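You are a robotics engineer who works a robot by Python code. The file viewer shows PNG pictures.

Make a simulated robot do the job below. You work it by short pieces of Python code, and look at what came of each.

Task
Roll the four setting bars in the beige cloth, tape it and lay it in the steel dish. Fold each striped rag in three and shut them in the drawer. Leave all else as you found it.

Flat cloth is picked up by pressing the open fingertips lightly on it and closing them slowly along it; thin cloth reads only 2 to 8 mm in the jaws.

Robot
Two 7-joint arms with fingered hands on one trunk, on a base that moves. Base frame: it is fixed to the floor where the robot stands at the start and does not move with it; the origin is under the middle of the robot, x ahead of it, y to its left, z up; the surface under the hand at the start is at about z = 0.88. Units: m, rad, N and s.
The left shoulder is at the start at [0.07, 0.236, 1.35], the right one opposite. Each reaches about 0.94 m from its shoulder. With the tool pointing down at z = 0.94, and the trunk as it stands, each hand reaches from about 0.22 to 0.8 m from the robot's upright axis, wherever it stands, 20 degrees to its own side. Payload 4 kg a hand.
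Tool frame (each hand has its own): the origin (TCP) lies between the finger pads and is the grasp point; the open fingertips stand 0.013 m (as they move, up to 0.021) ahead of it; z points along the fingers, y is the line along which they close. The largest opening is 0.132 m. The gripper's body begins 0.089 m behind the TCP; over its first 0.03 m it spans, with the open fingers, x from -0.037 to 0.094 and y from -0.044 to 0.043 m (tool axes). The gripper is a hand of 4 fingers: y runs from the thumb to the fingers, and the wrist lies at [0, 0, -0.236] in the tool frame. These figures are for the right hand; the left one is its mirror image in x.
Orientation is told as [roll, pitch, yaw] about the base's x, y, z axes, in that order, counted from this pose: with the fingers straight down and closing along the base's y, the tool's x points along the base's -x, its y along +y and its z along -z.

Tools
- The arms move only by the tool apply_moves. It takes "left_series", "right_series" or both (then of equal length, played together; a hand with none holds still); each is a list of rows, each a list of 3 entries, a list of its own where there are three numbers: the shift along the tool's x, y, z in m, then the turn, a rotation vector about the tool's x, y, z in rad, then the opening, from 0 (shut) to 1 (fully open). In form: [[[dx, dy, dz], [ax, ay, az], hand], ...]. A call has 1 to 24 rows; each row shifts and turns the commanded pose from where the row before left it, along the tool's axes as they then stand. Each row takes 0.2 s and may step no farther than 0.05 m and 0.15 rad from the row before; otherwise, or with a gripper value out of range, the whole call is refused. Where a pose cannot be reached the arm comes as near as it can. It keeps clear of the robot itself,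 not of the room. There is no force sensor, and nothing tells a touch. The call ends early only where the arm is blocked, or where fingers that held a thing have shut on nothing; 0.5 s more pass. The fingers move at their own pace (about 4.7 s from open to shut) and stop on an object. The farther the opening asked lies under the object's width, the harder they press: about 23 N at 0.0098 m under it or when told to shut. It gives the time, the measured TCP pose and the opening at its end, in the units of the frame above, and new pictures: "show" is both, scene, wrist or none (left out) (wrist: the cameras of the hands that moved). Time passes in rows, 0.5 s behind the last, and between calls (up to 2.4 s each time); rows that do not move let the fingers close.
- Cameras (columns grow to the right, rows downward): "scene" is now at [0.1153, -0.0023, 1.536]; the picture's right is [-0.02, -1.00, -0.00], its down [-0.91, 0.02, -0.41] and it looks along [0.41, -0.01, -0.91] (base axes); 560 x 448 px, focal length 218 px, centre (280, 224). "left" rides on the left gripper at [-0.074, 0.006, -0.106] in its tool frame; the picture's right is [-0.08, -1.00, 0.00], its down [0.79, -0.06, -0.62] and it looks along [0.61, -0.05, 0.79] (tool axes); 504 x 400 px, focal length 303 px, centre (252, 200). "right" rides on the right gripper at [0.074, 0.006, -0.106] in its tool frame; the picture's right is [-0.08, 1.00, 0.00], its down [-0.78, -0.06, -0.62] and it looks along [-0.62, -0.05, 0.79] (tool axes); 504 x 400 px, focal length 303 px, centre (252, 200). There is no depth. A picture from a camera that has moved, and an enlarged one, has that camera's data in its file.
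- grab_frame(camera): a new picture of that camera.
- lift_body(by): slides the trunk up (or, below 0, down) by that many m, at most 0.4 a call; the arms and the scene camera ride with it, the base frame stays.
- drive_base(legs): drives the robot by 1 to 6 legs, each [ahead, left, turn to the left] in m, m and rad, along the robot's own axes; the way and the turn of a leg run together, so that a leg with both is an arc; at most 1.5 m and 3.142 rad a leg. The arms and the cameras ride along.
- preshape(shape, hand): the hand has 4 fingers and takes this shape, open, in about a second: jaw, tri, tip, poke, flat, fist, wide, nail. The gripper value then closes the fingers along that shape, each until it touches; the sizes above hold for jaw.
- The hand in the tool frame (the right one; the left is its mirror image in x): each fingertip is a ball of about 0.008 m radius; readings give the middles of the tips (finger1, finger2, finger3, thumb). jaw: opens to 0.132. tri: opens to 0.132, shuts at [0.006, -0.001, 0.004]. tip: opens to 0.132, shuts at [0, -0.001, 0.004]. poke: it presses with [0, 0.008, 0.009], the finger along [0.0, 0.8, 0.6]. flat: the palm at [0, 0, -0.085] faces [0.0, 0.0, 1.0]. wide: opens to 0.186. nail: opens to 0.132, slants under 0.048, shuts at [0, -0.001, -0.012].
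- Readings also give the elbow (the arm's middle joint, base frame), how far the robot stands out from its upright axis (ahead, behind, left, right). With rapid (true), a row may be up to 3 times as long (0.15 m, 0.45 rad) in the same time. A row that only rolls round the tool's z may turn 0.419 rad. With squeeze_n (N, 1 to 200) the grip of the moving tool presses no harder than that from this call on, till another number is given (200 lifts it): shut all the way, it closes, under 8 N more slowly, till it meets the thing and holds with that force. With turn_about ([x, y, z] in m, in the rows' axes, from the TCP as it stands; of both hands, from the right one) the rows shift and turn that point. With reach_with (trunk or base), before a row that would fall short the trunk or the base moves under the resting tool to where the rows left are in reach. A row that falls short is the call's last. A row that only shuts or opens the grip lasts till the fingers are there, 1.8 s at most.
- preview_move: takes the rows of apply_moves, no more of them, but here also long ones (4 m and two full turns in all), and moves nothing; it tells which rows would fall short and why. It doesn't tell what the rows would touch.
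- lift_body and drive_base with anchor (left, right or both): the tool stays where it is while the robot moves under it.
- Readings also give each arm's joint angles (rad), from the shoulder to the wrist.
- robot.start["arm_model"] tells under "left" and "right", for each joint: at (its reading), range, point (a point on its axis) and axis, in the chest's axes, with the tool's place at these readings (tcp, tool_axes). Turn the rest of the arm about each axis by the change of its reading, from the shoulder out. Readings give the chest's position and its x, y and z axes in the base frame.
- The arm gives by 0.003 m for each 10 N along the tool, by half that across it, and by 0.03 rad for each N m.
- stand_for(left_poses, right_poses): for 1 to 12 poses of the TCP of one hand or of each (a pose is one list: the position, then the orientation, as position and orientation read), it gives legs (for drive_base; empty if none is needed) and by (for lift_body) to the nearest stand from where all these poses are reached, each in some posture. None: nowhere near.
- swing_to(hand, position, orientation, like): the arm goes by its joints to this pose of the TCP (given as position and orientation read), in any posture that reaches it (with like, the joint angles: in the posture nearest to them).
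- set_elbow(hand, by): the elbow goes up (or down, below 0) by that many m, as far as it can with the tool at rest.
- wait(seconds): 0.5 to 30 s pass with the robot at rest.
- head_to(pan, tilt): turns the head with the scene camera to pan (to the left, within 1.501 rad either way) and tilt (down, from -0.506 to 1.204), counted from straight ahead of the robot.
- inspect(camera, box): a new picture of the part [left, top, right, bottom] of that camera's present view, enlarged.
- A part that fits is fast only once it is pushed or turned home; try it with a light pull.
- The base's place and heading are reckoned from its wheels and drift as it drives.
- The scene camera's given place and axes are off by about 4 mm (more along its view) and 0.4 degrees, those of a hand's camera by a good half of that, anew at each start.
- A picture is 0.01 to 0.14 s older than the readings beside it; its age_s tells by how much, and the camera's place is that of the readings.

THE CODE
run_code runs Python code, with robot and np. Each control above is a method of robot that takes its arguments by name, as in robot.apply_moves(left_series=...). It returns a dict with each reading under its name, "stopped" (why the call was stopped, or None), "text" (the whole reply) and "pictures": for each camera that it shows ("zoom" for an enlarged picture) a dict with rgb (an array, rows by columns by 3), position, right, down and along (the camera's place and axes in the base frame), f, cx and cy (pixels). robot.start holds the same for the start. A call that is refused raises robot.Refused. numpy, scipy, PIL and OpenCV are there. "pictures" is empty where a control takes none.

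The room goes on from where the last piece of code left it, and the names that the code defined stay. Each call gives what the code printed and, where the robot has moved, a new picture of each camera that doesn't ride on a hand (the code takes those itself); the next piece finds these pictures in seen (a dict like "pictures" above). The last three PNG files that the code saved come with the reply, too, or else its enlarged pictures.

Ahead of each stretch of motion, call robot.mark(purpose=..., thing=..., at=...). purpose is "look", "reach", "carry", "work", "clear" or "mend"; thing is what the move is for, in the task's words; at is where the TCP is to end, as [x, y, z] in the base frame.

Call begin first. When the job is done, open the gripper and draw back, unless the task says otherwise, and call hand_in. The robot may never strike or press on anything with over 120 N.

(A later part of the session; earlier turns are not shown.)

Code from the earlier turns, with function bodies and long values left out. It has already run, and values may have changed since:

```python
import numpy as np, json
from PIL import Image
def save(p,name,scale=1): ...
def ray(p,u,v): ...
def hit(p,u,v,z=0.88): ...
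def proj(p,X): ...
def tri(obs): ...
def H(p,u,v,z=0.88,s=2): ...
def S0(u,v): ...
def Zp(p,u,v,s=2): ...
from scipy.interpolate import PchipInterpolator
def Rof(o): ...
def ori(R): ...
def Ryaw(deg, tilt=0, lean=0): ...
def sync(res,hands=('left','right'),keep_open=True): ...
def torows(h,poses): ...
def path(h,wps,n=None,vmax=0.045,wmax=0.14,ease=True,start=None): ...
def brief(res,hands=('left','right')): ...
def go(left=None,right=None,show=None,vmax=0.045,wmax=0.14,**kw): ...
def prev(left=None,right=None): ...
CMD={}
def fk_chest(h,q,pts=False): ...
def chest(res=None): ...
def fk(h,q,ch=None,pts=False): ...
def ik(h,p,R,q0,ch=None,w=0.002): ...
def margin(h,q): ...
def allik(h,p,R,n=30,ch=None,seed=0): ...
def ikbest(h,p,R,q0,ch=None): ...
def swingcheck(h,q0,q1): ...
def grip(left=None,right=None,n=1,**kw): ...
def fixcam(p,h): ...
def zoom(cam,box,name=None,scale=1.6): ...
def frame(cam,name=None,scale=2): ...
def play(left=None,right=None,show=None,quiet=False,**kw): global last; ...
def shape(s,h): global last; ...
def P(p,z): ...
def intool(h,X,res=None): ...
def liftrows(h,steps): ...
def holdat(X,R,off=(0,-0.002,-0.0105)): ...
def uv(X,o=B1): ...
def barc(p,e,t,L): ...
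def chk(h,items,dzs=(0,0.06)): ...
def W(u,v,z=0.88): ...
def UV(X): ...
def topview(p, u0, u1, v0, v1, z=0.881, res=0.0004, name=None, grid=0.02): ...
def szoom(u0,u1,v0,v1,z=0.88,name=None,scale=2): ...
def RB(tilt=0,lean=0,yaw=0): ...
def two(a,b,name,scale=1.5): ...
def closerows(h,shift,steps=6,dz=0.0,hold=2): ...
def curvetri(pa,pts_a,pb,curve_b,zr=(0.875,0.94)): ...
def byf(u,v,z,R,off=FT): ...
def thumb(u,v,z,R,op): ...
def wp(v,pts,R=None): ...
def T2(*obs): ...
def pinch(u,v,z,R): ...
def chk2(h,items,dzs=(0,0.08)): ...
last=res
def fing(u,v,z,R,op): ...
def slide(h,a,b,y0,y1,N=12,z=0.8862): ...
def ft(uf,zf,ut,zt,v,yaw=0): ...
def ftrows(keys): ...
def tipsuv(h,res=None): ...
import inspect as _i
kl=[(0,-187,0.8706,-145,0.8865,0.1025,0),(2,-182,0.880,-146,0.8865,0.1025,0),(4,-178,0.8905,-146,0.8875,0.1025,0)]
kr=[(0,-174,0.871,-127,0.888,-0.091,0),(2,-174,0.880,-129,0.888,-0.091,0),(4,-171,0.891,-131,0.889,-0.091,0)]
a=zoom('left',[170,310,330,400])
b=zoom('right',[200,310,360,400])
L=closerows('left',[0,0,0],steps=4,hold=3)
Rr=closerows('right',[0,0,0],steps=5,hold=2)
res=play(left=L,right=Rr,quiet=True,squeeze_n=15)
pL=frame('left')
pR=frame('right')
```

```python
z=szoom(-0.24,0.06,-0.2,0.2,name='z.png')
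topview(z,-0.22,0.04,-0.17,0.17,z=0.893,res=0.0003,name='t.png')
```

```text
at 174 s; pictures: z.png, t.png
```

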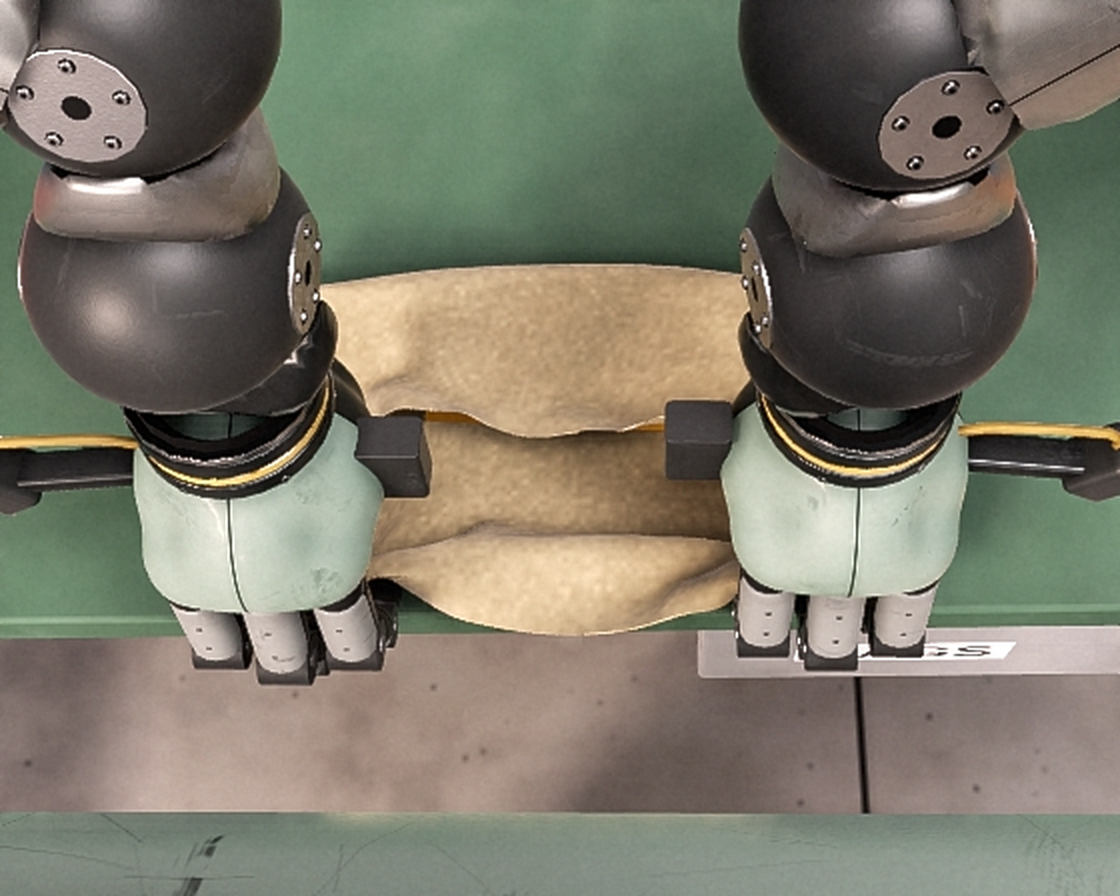

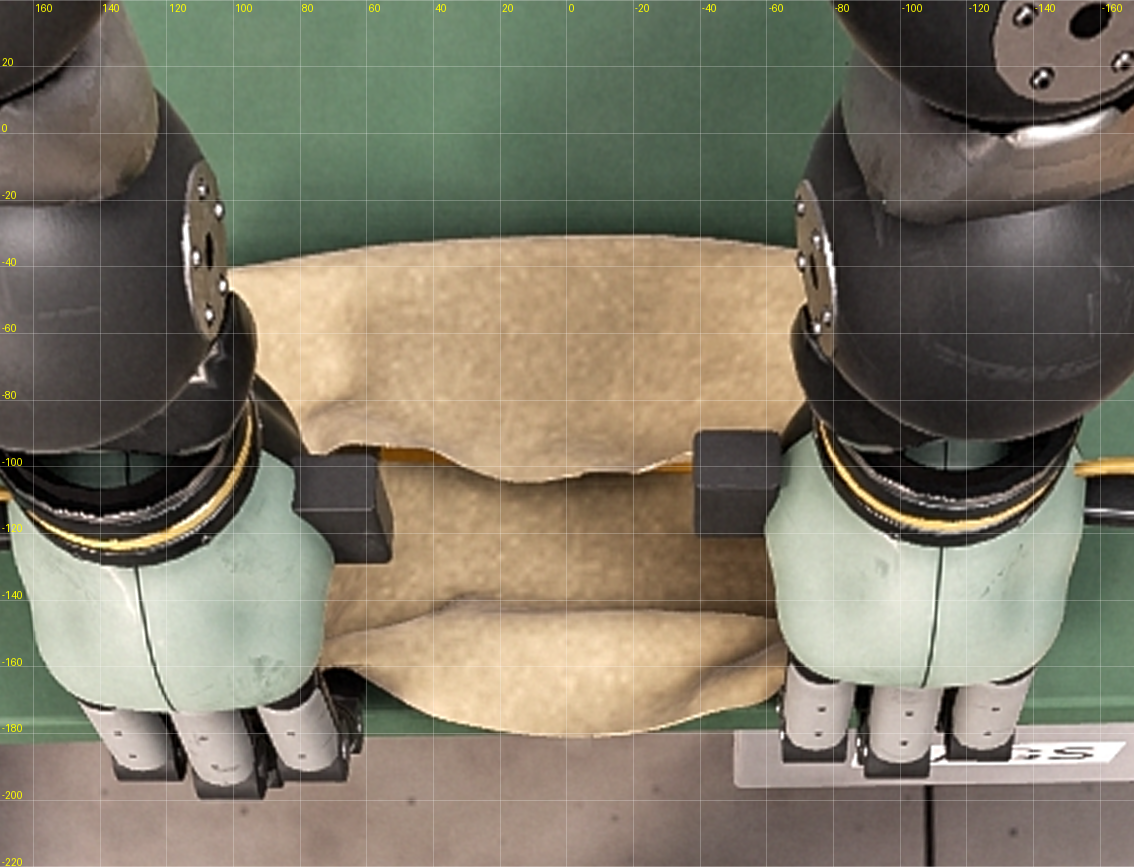

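```python
def mid(h):
    t=last[h+'_fingertips'];return (np.array(t[1])+np.array(t[3]))/2
def tiltof(h): return -np.degrees(ori(CMD[h][1])[0])
def arc(h,uc,r,uf,zf,v1,tilt1,n=14):
    m=mid(h);X0=UV(CMD[h][0]+CMD[h][1]@m);t0=tiltof(h)
    K=[(0,X0[0],X0[2],X0[1],t0)]
    for k,th,f in ((3,32,0.15),(6,65,0.4),(9,100,0.68)):
        K.append((k,uc-r*np.cos(np.radians(th)),0.881+r*np.sin(np.radians(th)),X0[1]+(v1-X0[1])*min(1,f*2),t0+(tilt1-t0)*f))
    K.append((n,uf,zf,v1,tilt1))
    K=np.array(K);f=PchipInterpolator(K[:,0],K[:,1:]);out=[]
    for i in range(1,n+1):
        u,z,v,t=f(i);R=RB(t);out.append((W(u,v,z)-R@m,R,0.0))
    return out
L=arc('left',-0.101,0.062,-0.050,0.914,0.105,-45);Rr=arc('right',-0.096,0.057,-0.053,0.914,-0.094,-45)
print(tiltof('left'),tiltof('right'),mid('left'),mid('right'))
print(robot.preview_move(left_series=torows('left',L),right_series=torows('right',Rr))['text'])
```

```text
-7.137926355960193 -4.292715382237717 [-0.0002  0.0016  0.0039] [0.0003 0.0048 0.0028]
every row is in reach
left fingertips at the last pose, as now bent (base frame): [[0.24, 0.243, 0.911], [0.232, 0.219, 0.916], [0.246, 0.198, 0.911], [0.246, 0.221, 0.909]]
right fingertips at the last pose, as now bent (base frame): [[0.275, 0.001, 0.91], [0.26, 0.022, 0.916], [0.268, 0.047, 0.91], [0.276, 0.025, 0.908]]
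at 177 s; pictures: scene
```

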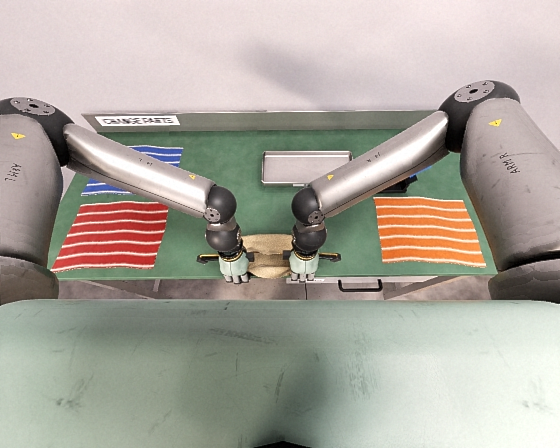

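```python
robot.mark(purpose='work',thing='beige cloth: wrap the tail over the bars',at=list(L[-1][0]))
res=play(left=L,right=Rr,quiet=True)
print(res['stopped'])
for h in ('left','right'): 
    t=tipsuv(h);print([np.round(x*1000,1) for x in t],np.linalg.norm(t[1]-t[3]),res[h+'_opening'])
pL=frame('left');pR=frame('right');two(pL,pR,'w.png')
z=szoom(-0.2,0.1,-0.2,0.2,name='z.png')
```

```text
None
[array([-45.8, 127. , 909.1]), array([-59.9, 104.5, 915.4]), array([-47.4,  81.7, 909.8]), array([-45.4, 103.9, 908.7])] 0.015984367363145794 0.0
[array([ -49.1, -118.1,  908.8]), array([-60.5, -94.7, 915.1]), array([-49.4, -71.9, 908.8]), array([-45.9, -94.7, 908.3])] 0.0161058995402306 0.0
at 182 s; pictures: scene, w.png, z.png
```

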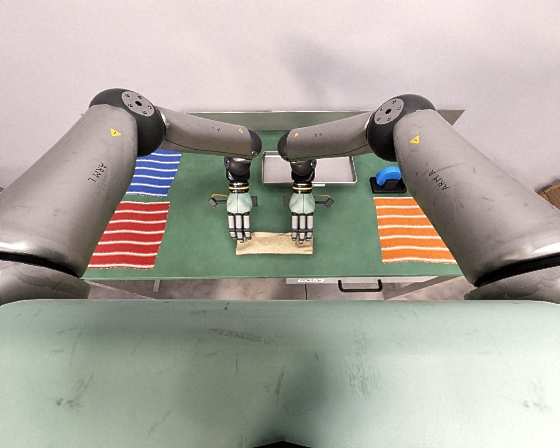

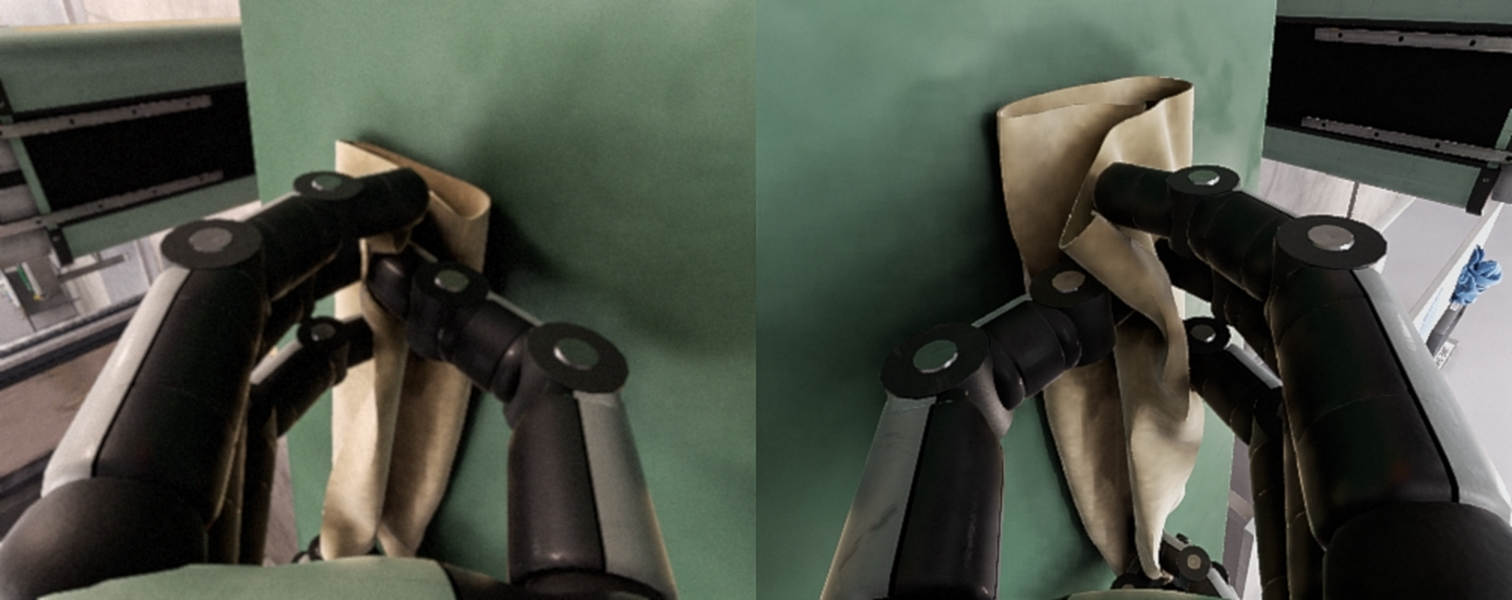

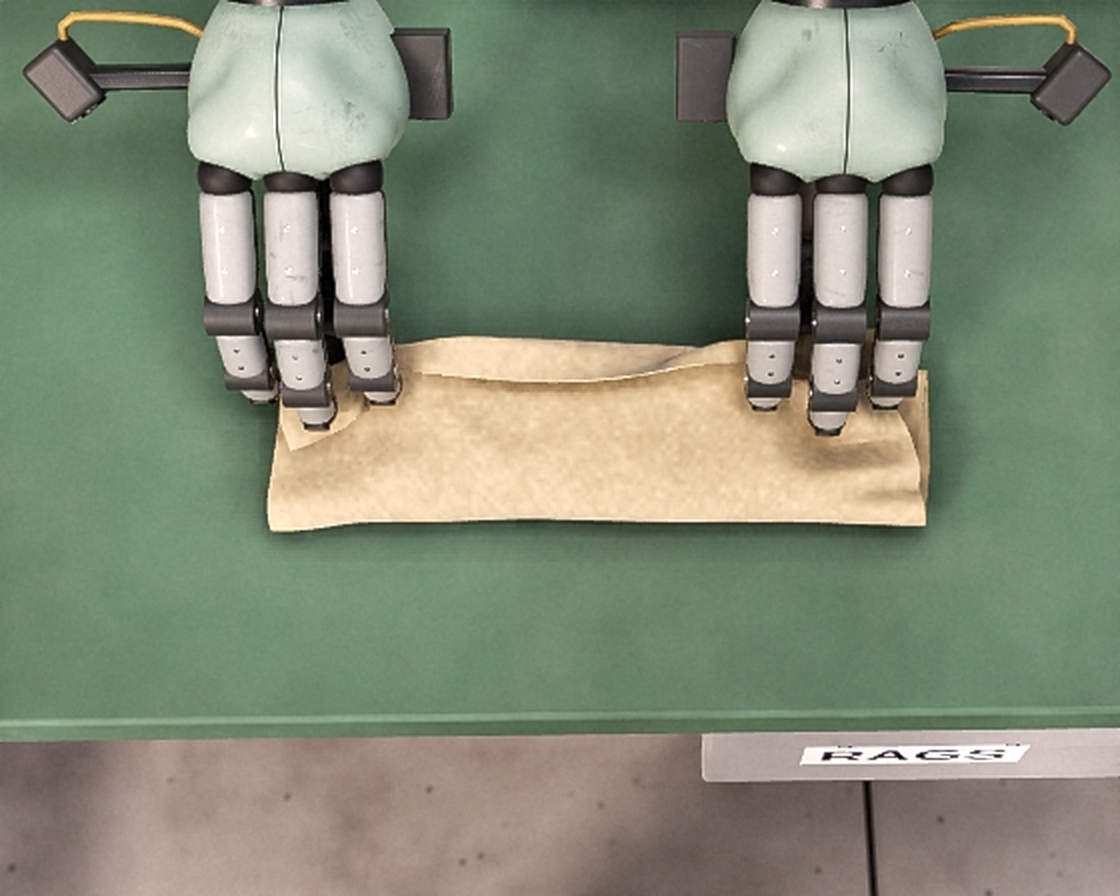

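```python
z=szoom(-0.13,0.02,-0.15,0.15,name='z.png')
topview(z,-0.14,0.02,-0.16,0.15,z=0.895,res=0.0003,name='t.png')
a=zoom('left',[170,200,370,390]);b=zoom('right',[150,200,350,400]);
im=Image.new('RGB',(a['rgb'].shape[1]+b['rgb'].shape[1],max(a['rgb'].shape[0],b['rgb'].shape[0])));im.paste(Image.fromarray(a['rgb'].astype('uint8')),(0,0));im.paste(Image.fromarray(b['rgb'].astype('uint8')),(a['rgb'].shape[1],0));im.resize((int(im.width*1.6),int(im.height*1.6))).save('a.png')
print(UV(a['position']),UV(b['position']),UV(z['position']))
```

```text
[0.0272 0.1828 0.9962] [ 0.0232 -0.1686  0.9896] [-0.3325 -0.0309  1.57  ]
at 184 s; pictures: z.png, t.png, a.png
```

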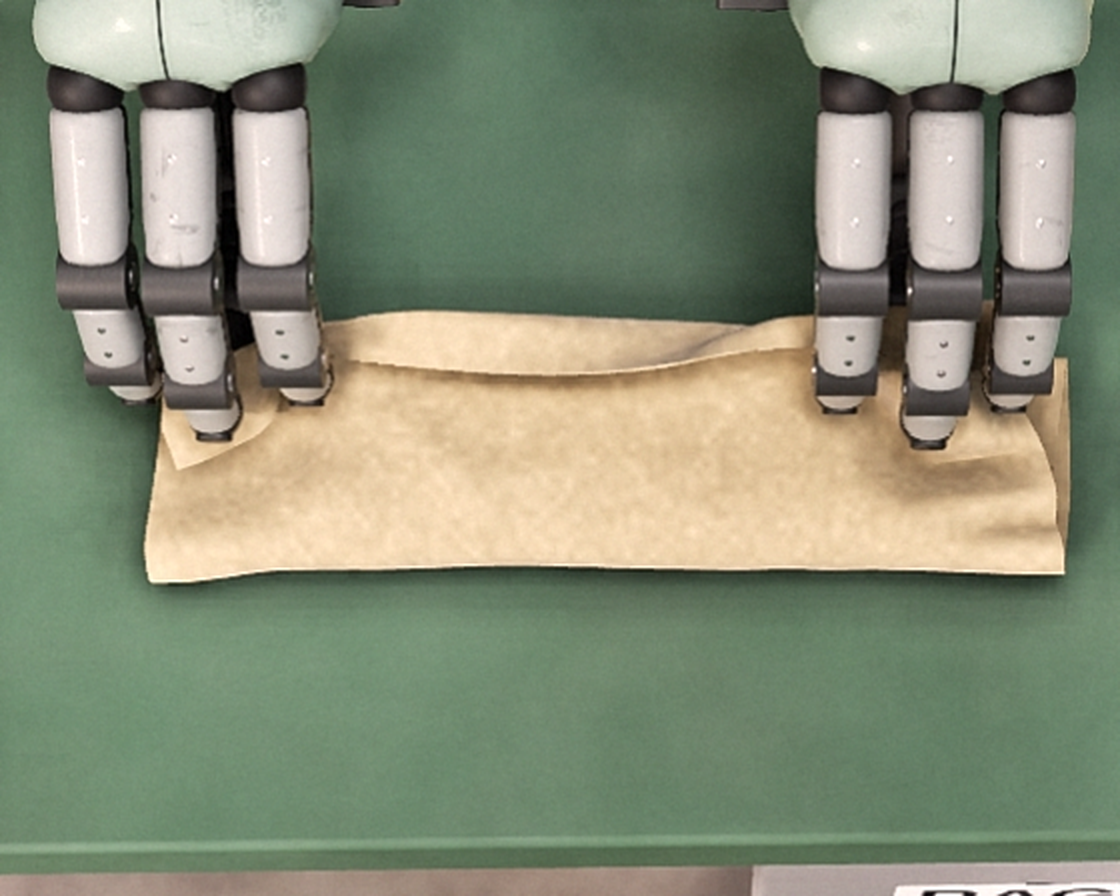

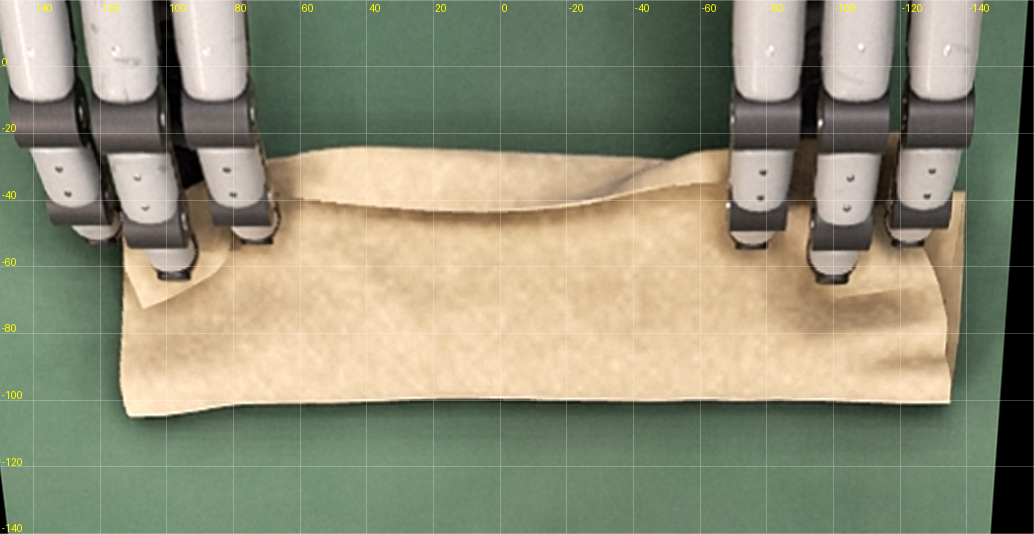

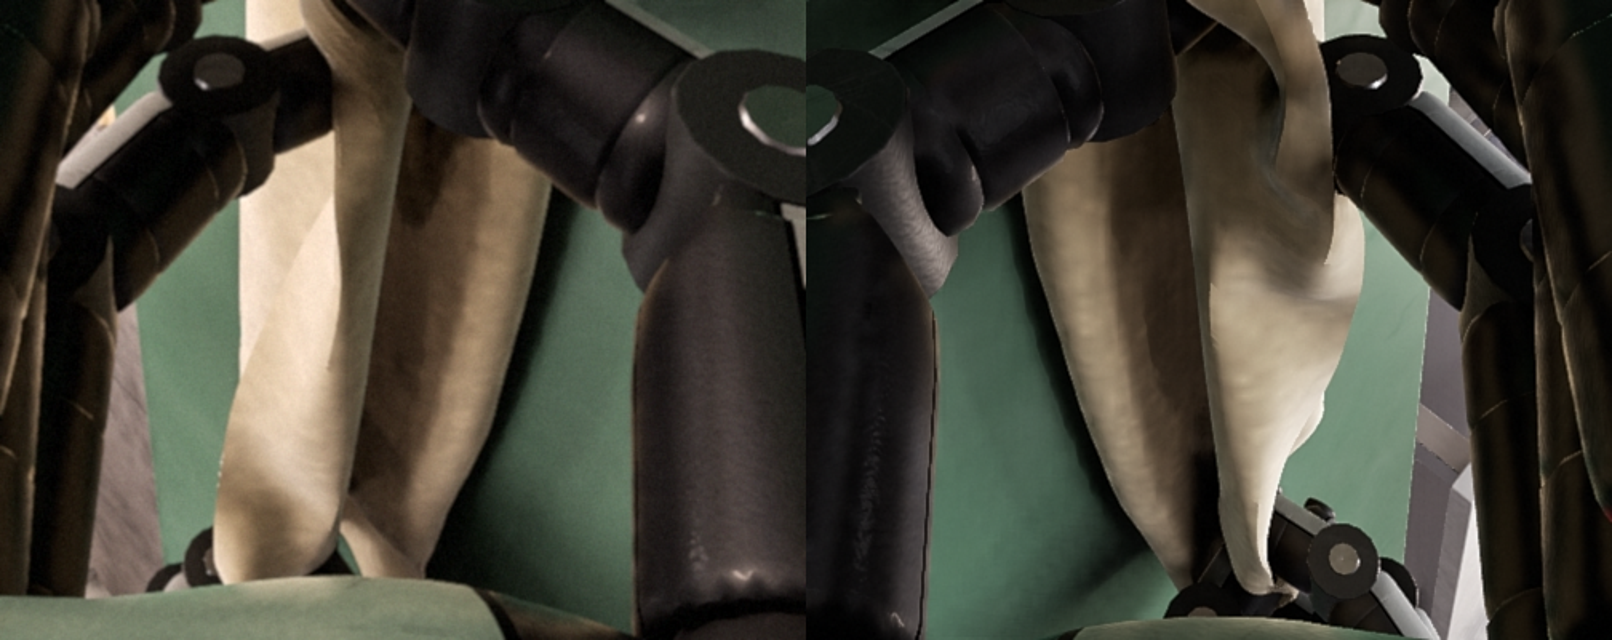

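```python
def rel(v):
    return ftrows([(0,-58,0.920,-46,0.9085,v,0),(4,-58,0.922,-29,0.908,v,0),(7,-46,0.918,-8,0.907,v,0),(11,-8,0.911,31,0.906,v,0),(14,8,0.935,46,0.932,v,0)])
L=rel(0.1045);Rr=rel(-0.0945)
print(np.round((L[0][0]-CMD['left'][0])*1000,1),np.round((Rr[0][0]-CMD['right'][0])*1000,1),[round(np.degrees(ori(r[1])[0]),1) for r in L])
robot.mark(purpose='clear',thing='beige cloth',at=list(L[-1][0]))
res=play(left=L,right=Rr,quiet=True)
print(res['stopped'])
pL=frame('left');pR=frame('right');two(pL,pR,'w.png')
z=szoom(-0.14,0.04,-0.16,0.16,name='z.png')
```

```text
[-1.9 -0.6  3.2] [-0.3 -0.9  6.2] [np.float64(42.9), np.float64(37.4), np.float64(32.1), np.float64(27.5), np.float64(23.9), np.float64(20.6), np.float64(17.6), np.float64(14.7), np.float64(11.9), np.float64(9.7), np.float64(8.8), np.float64(8.2), np.float64(6.9), np.float64(6.0)]
None
at 188 s; pictures: scene, w.png, z.png
```

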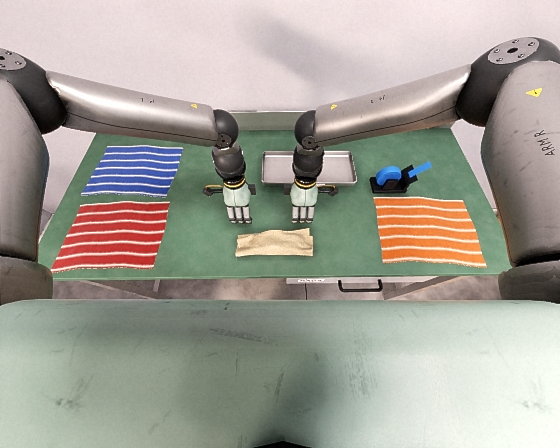

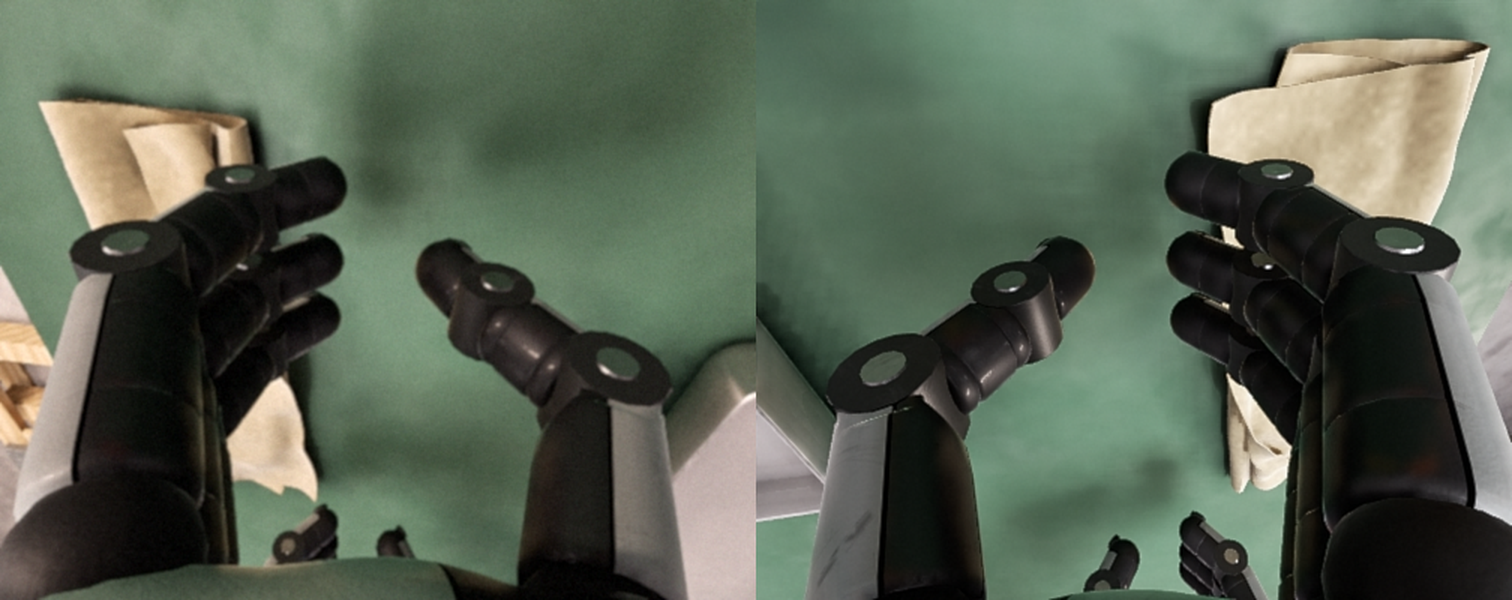

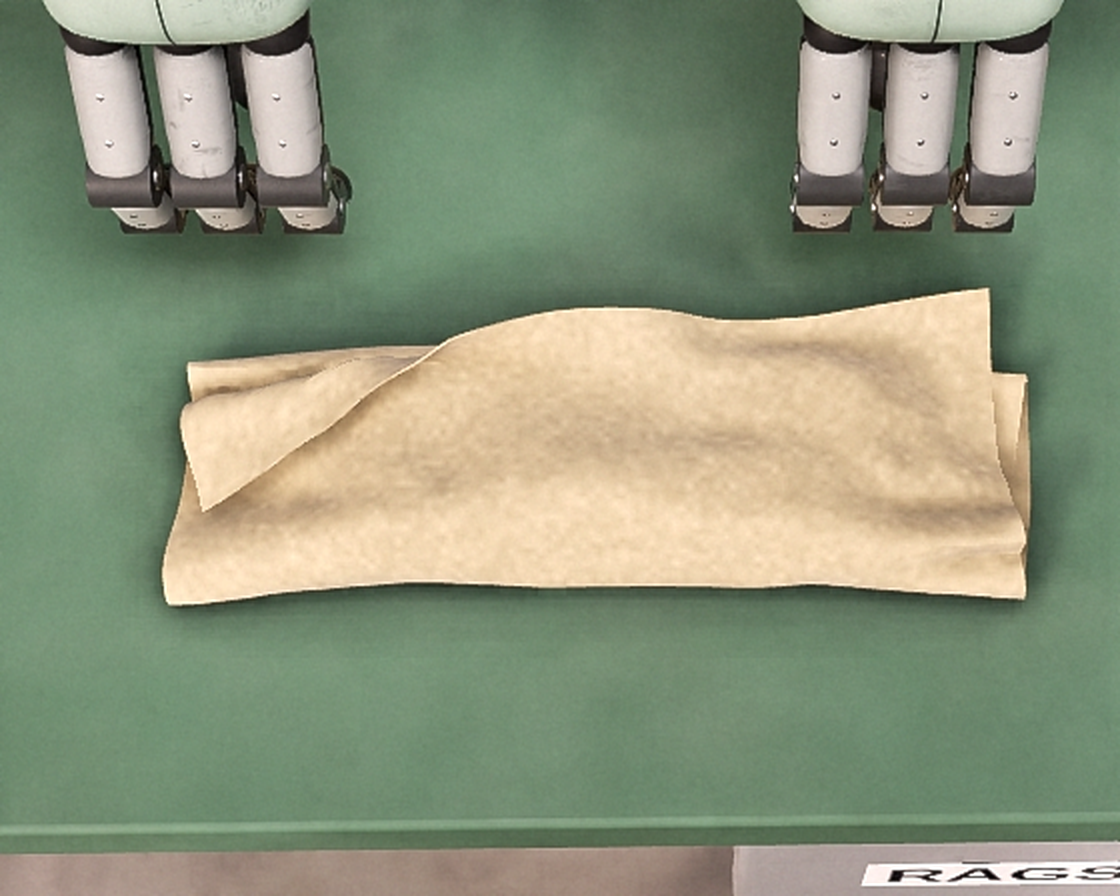

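```python
topview(z,-0.14,0.02,-0.16,0.15,z=0.894,res=0.0003,name='t.png')
a=zoom('left',[0,50,230,230]);b=zoom('right',[280,10,504,190])
save(a,'a.png',1.6);save(b,'b.png',1.6)
```

```text
at 188 s; pictures: t.png, a.png, b.png
```

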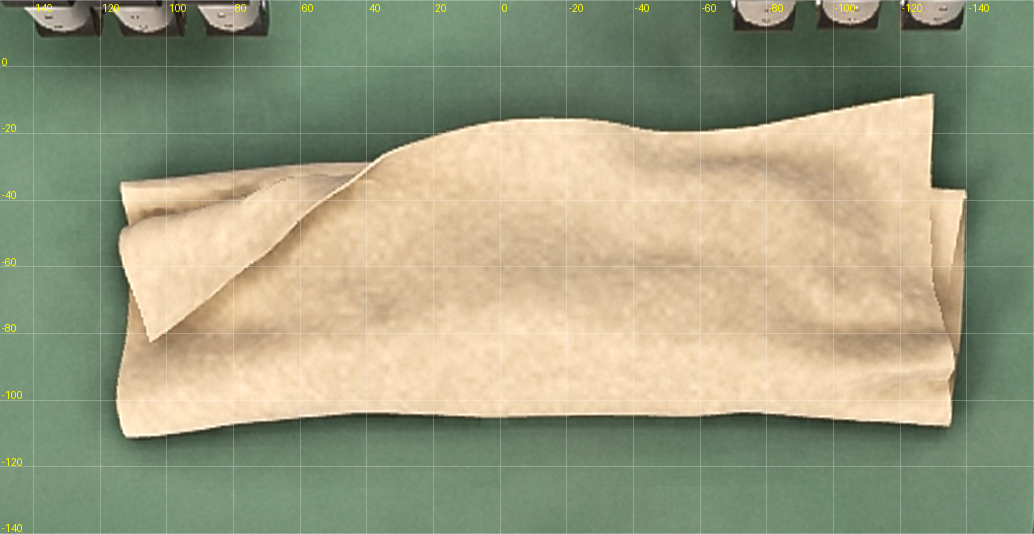

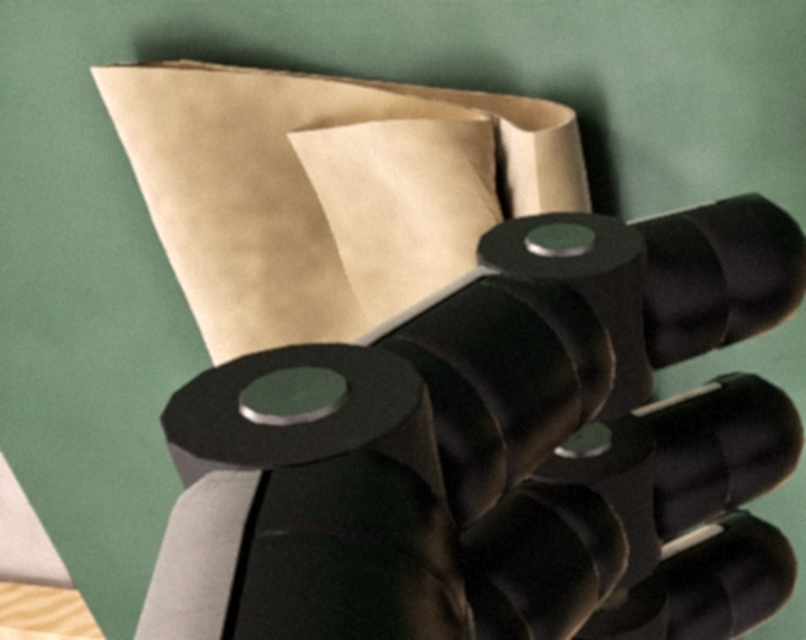

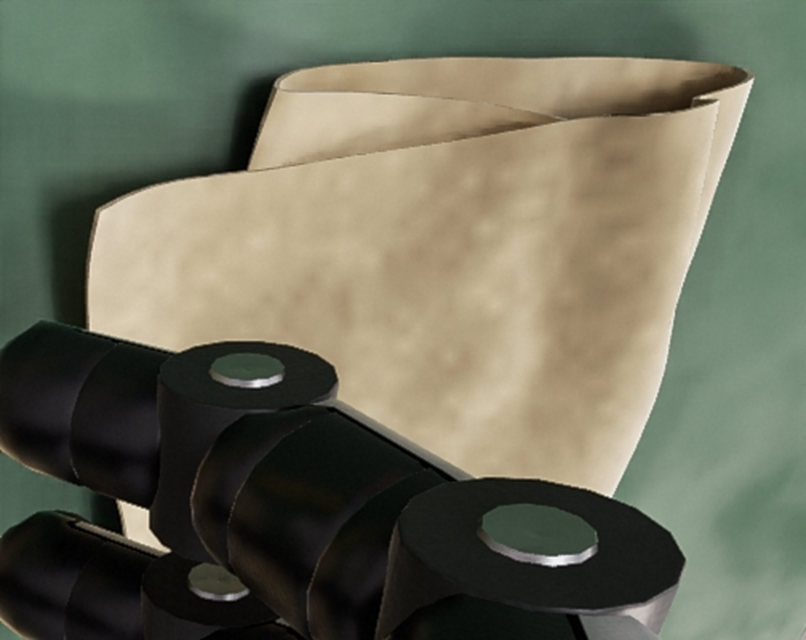

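```python
R0=RB(0);op=0.085
robot.mark(purpose='reach',thing='roll of beige cloth',at=list(fing(-0.048,0.003,0.9025,R0,op)))
res=go(left=[(fing(-0.042,0.015,0.930,R0,op),R0,op,8),(fing(-0.048,0.003,0.909,R0,op),R0,op,3)],
       right=[(W(-0.03,-0.17,0.95),R0,0.07,8),(W(-0.055,-0.205,0.955),R0,0.07,3)],quiet=True)
print([np.round(x*1000,1) for x in tipsuv('left')])
res=play(left=[(fing(-0.048,0.003,z_,R0,op),R0,op/0.132) for z_ in (0.905,0.902)],quiet=True)
print([np.round(x*1000,1) for x in tipsuv('left')],last['left_fingertips'],UV(np.array(last['left_position']))-UV(CMD['left'][0]))
pL=frame('left');pR=frame('right');two(pL,pR,'w.png')
z=szoom(-0.17,0.04,-0.16,0.16,name='z.png')
```

```text
[array([-12.9, -50. , 907.5]), array([  9.4, -47.1, 907.4]), array([ 31.8, -43.5, 906.9]), array([ -7.4,  54.4, 909.4])]
[array([-13.3, -51.8, 902.3]), array([  9.6, -47.2, 901.7]), array([ 32. , -43.7, 901.1]), array([ -7.2,  54.3, 903.8])] [[-0.0234, 0.0511, 0.0045], [0.0, 0.0502, 0.005], [0.0227, 0.0502, 0.0055], [-0.0007, -0.0527, 0.0034]] [-0.0007 -0.0007 -0.0001]
at 192 s; pictures: scene, w.png, z.png
```

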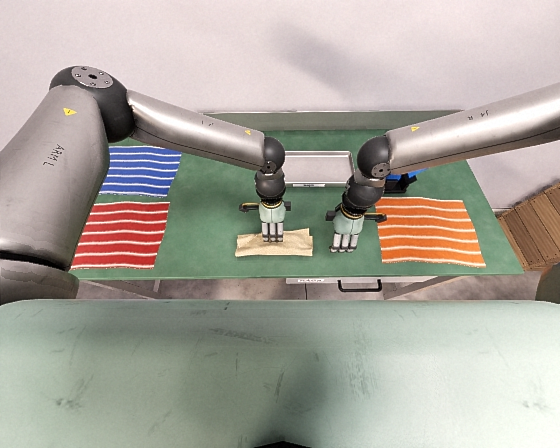

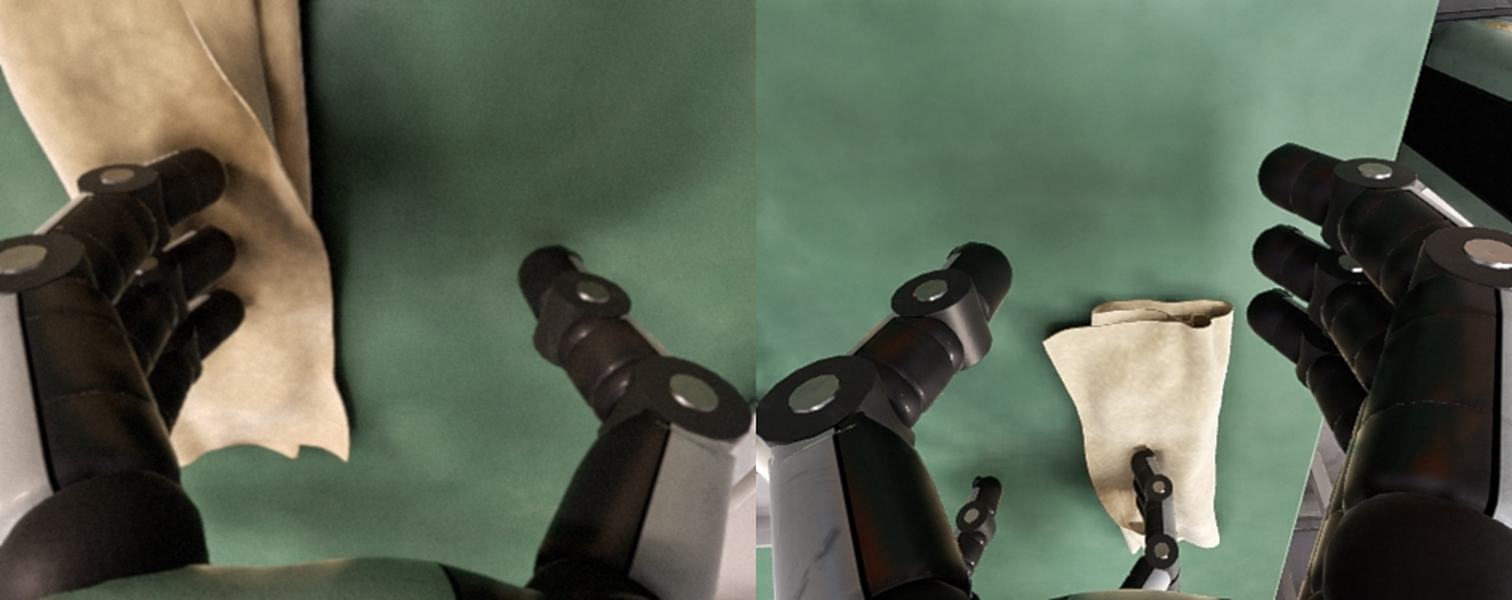

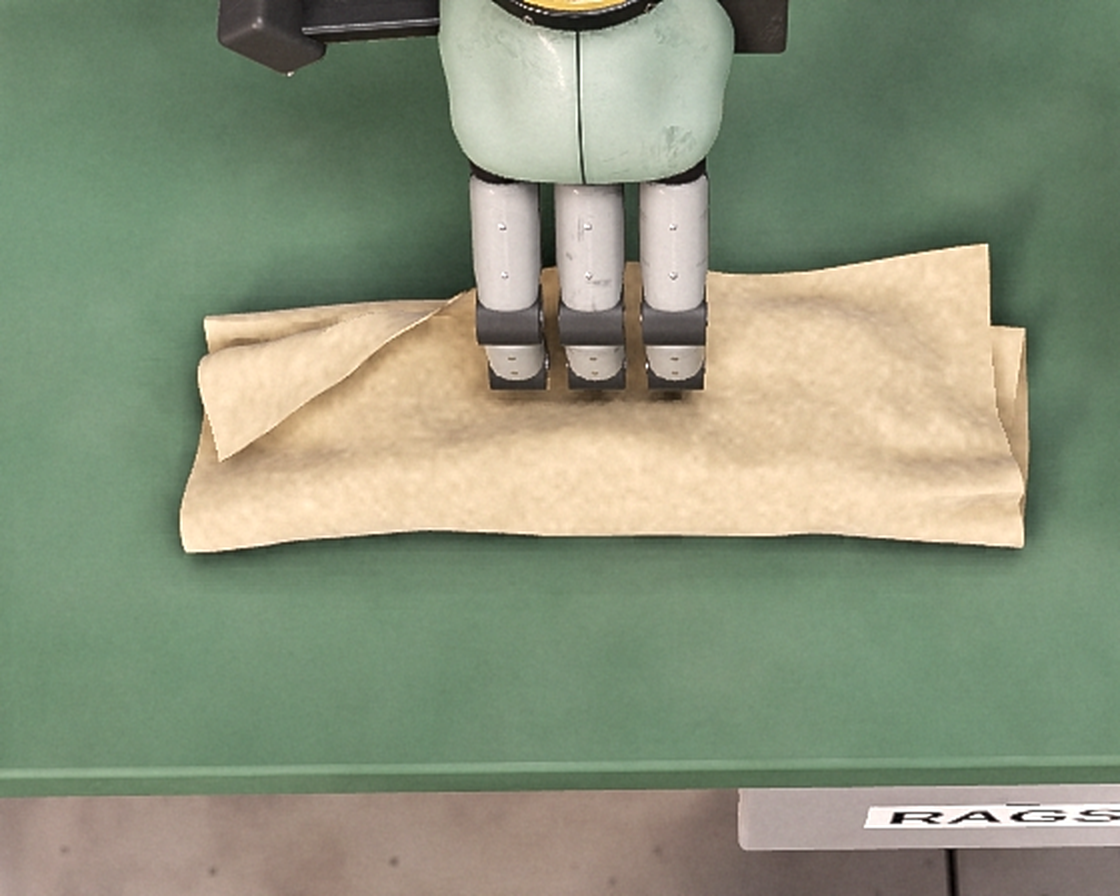

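```python
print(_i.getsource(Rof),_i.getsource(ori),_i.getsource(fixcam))
RZ=R0.copy()
R0=np.diag([-1.,1.,-1.])
print(np.round(RB(0)-RZ,5))
print([np.round(x*1000,1) for x in tipsuv('left')])
import re
used=set()
for n,f in list(globals().items()):
    if callable(f) and hasattr(f,'__code__') and f.__module__==go.__module__:
        for g in f.__code__.co_names:
            if g in globals() and not callable(globals()[g]) and not _i.ismodule(globals()[g]): used.add(g)
print(sorted(used))
```

```text
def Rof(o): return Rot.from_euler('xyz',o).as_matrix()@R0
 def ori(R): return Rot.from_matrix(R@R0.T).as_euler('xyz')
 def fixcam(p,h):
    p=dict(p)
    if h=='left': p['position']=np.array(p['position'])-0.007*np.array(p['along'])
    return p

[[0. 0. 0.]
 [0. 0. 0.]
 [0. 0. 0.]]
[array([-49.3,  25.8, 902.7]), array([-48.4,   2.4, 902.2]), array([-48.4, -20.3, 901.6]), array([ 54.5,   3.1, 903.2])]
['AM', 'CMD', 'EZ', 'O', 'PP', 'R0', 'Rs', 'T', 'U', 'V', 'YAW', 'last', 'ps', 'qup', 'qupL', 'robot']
at 192 s; pictures: none, as the robot has not moved
```

```python
op=0.085
robot.mark(purpose='work',thing='roll the cloth on',at=list(fing(-0.080,0.003,0.9005,RZ,op)))
rows=[(fing(u,0.003,0.9005,RZ,op),RZ,op/0.132) for u in (-0.048,-0.052,-0.059,-0.066,-0.073,-0.080)]
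res=play(left=rows,quiet=True)
print([np.round(x*1000,1) for x in tipsuv('left')],last['left_fingertips'],UV(np.array(last['left_position']))-UV(CMD['left'][0]))
pL=frame('left');pR=frame('right');two(pL,pR,'w.png')
z=szoom(-0.17,0.04,-0.16,0.16)
topview(z,-0.18,0.02,-0.16,0.15,z=0.894,res=0.0003,name='t.png')
a=zoom('right',[170,170,370,390],'a.png',1.6)
```

```text
[array([-80.1,  26.2, 899.9]), array([-80.6,   2.9, 899.6]), array([-80.6, -19.8, 899. ]), array([ 22.3,   3.6, 901. ])] [[-0.0233, 0.0497, 0.0048], [0.0, 0.0502, 0.005], [0.0227, 0.0502, 0.0055], [-0.0007, -0.0527, 0.0034]] [-0.0009 -0.0001 -0.001 ]
at 194 s; pictures: scene, w.png, t.png, a.png
```

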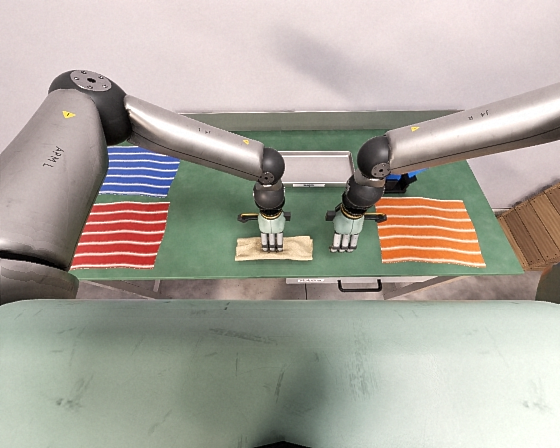

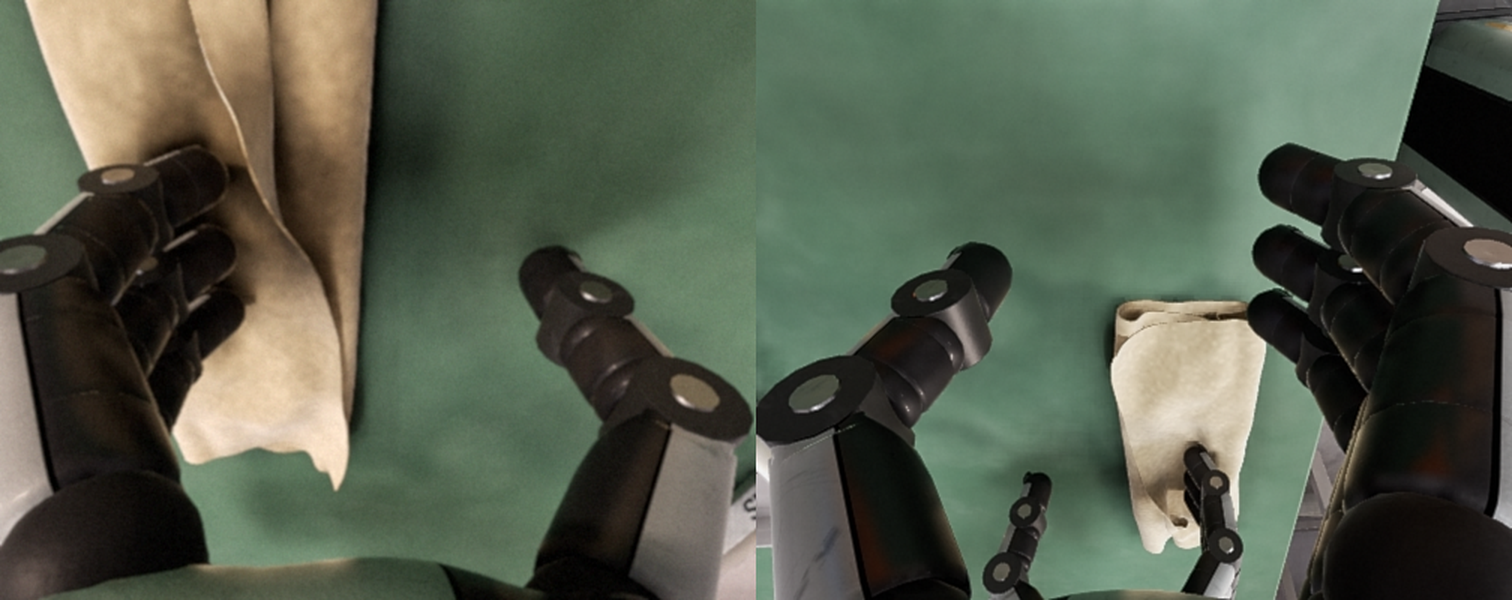

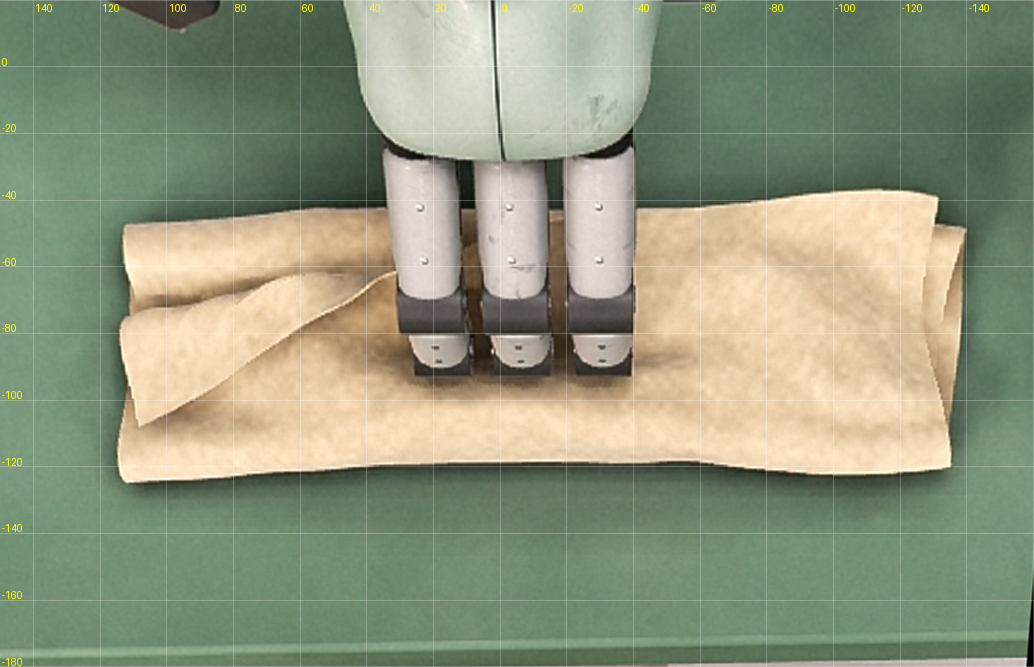

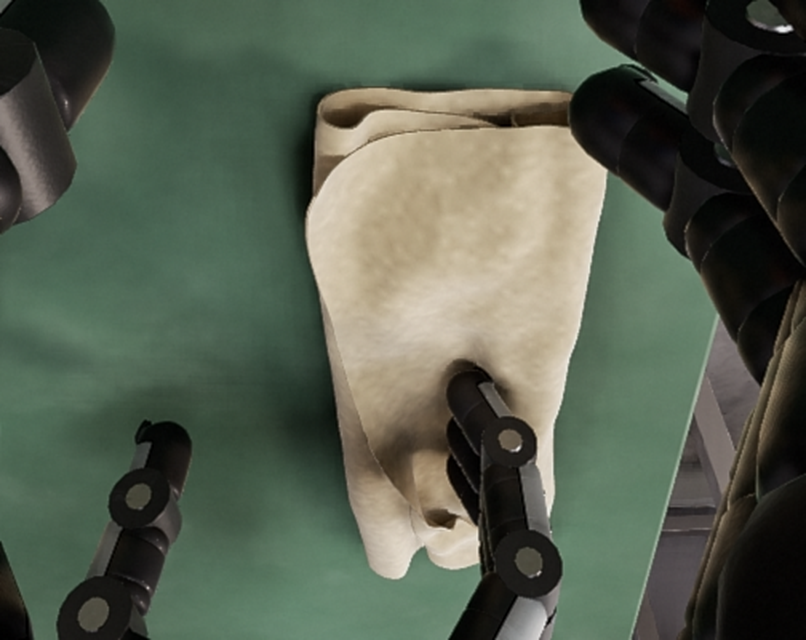

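```python
robot.mark(purpose='work',thing='roll the cloth on',at=list(fing(-0.126,0.003,0.9005,RZ,op)))
rows=[(fing(u,0.003,0.9005,RZ,op),RZ,op/0.132) for u in (-0.085,-0.093,-0.101,-0.109,-0.117,-0.123,-0.126)]
res=play(left=rows,quiet=True)
print([np.round(x*1000,1) for x in tipsuv('left')],last['left_fingertips'],UV(np.array(last['left_position']))-UV(CMD['left'][0]))
pL=frame('left');pR=frame('right');two(pL,pR,'w.png')
z=szoom(-0.19,0.02,-0.16,0.16)
topview(z,-0.2,0.0,-0.16,0.15,z=0.894,res=0.0003,name='t.png')
a=zoom('right',[200,170,400,390],'a.png',1.6)
```

```text
[array([-125.9,   25.7,  899.7]), array([-126.4,    2.4,  899.4]), array([-126.4,  -20.3,  898.8]), array([-23.5,   3.1, 900.8])] [[-0.0233, 0.0497, 0.0048], [0.0, 0.0502, 0.005], [0.0227, 0.0502, 0.0055], [-0.0007, -0.0527, 0.0034]] [-0.0007 -0.0007 -0.0012]
at 195 s; pictures: scene, w.png, t.png, a.png
```

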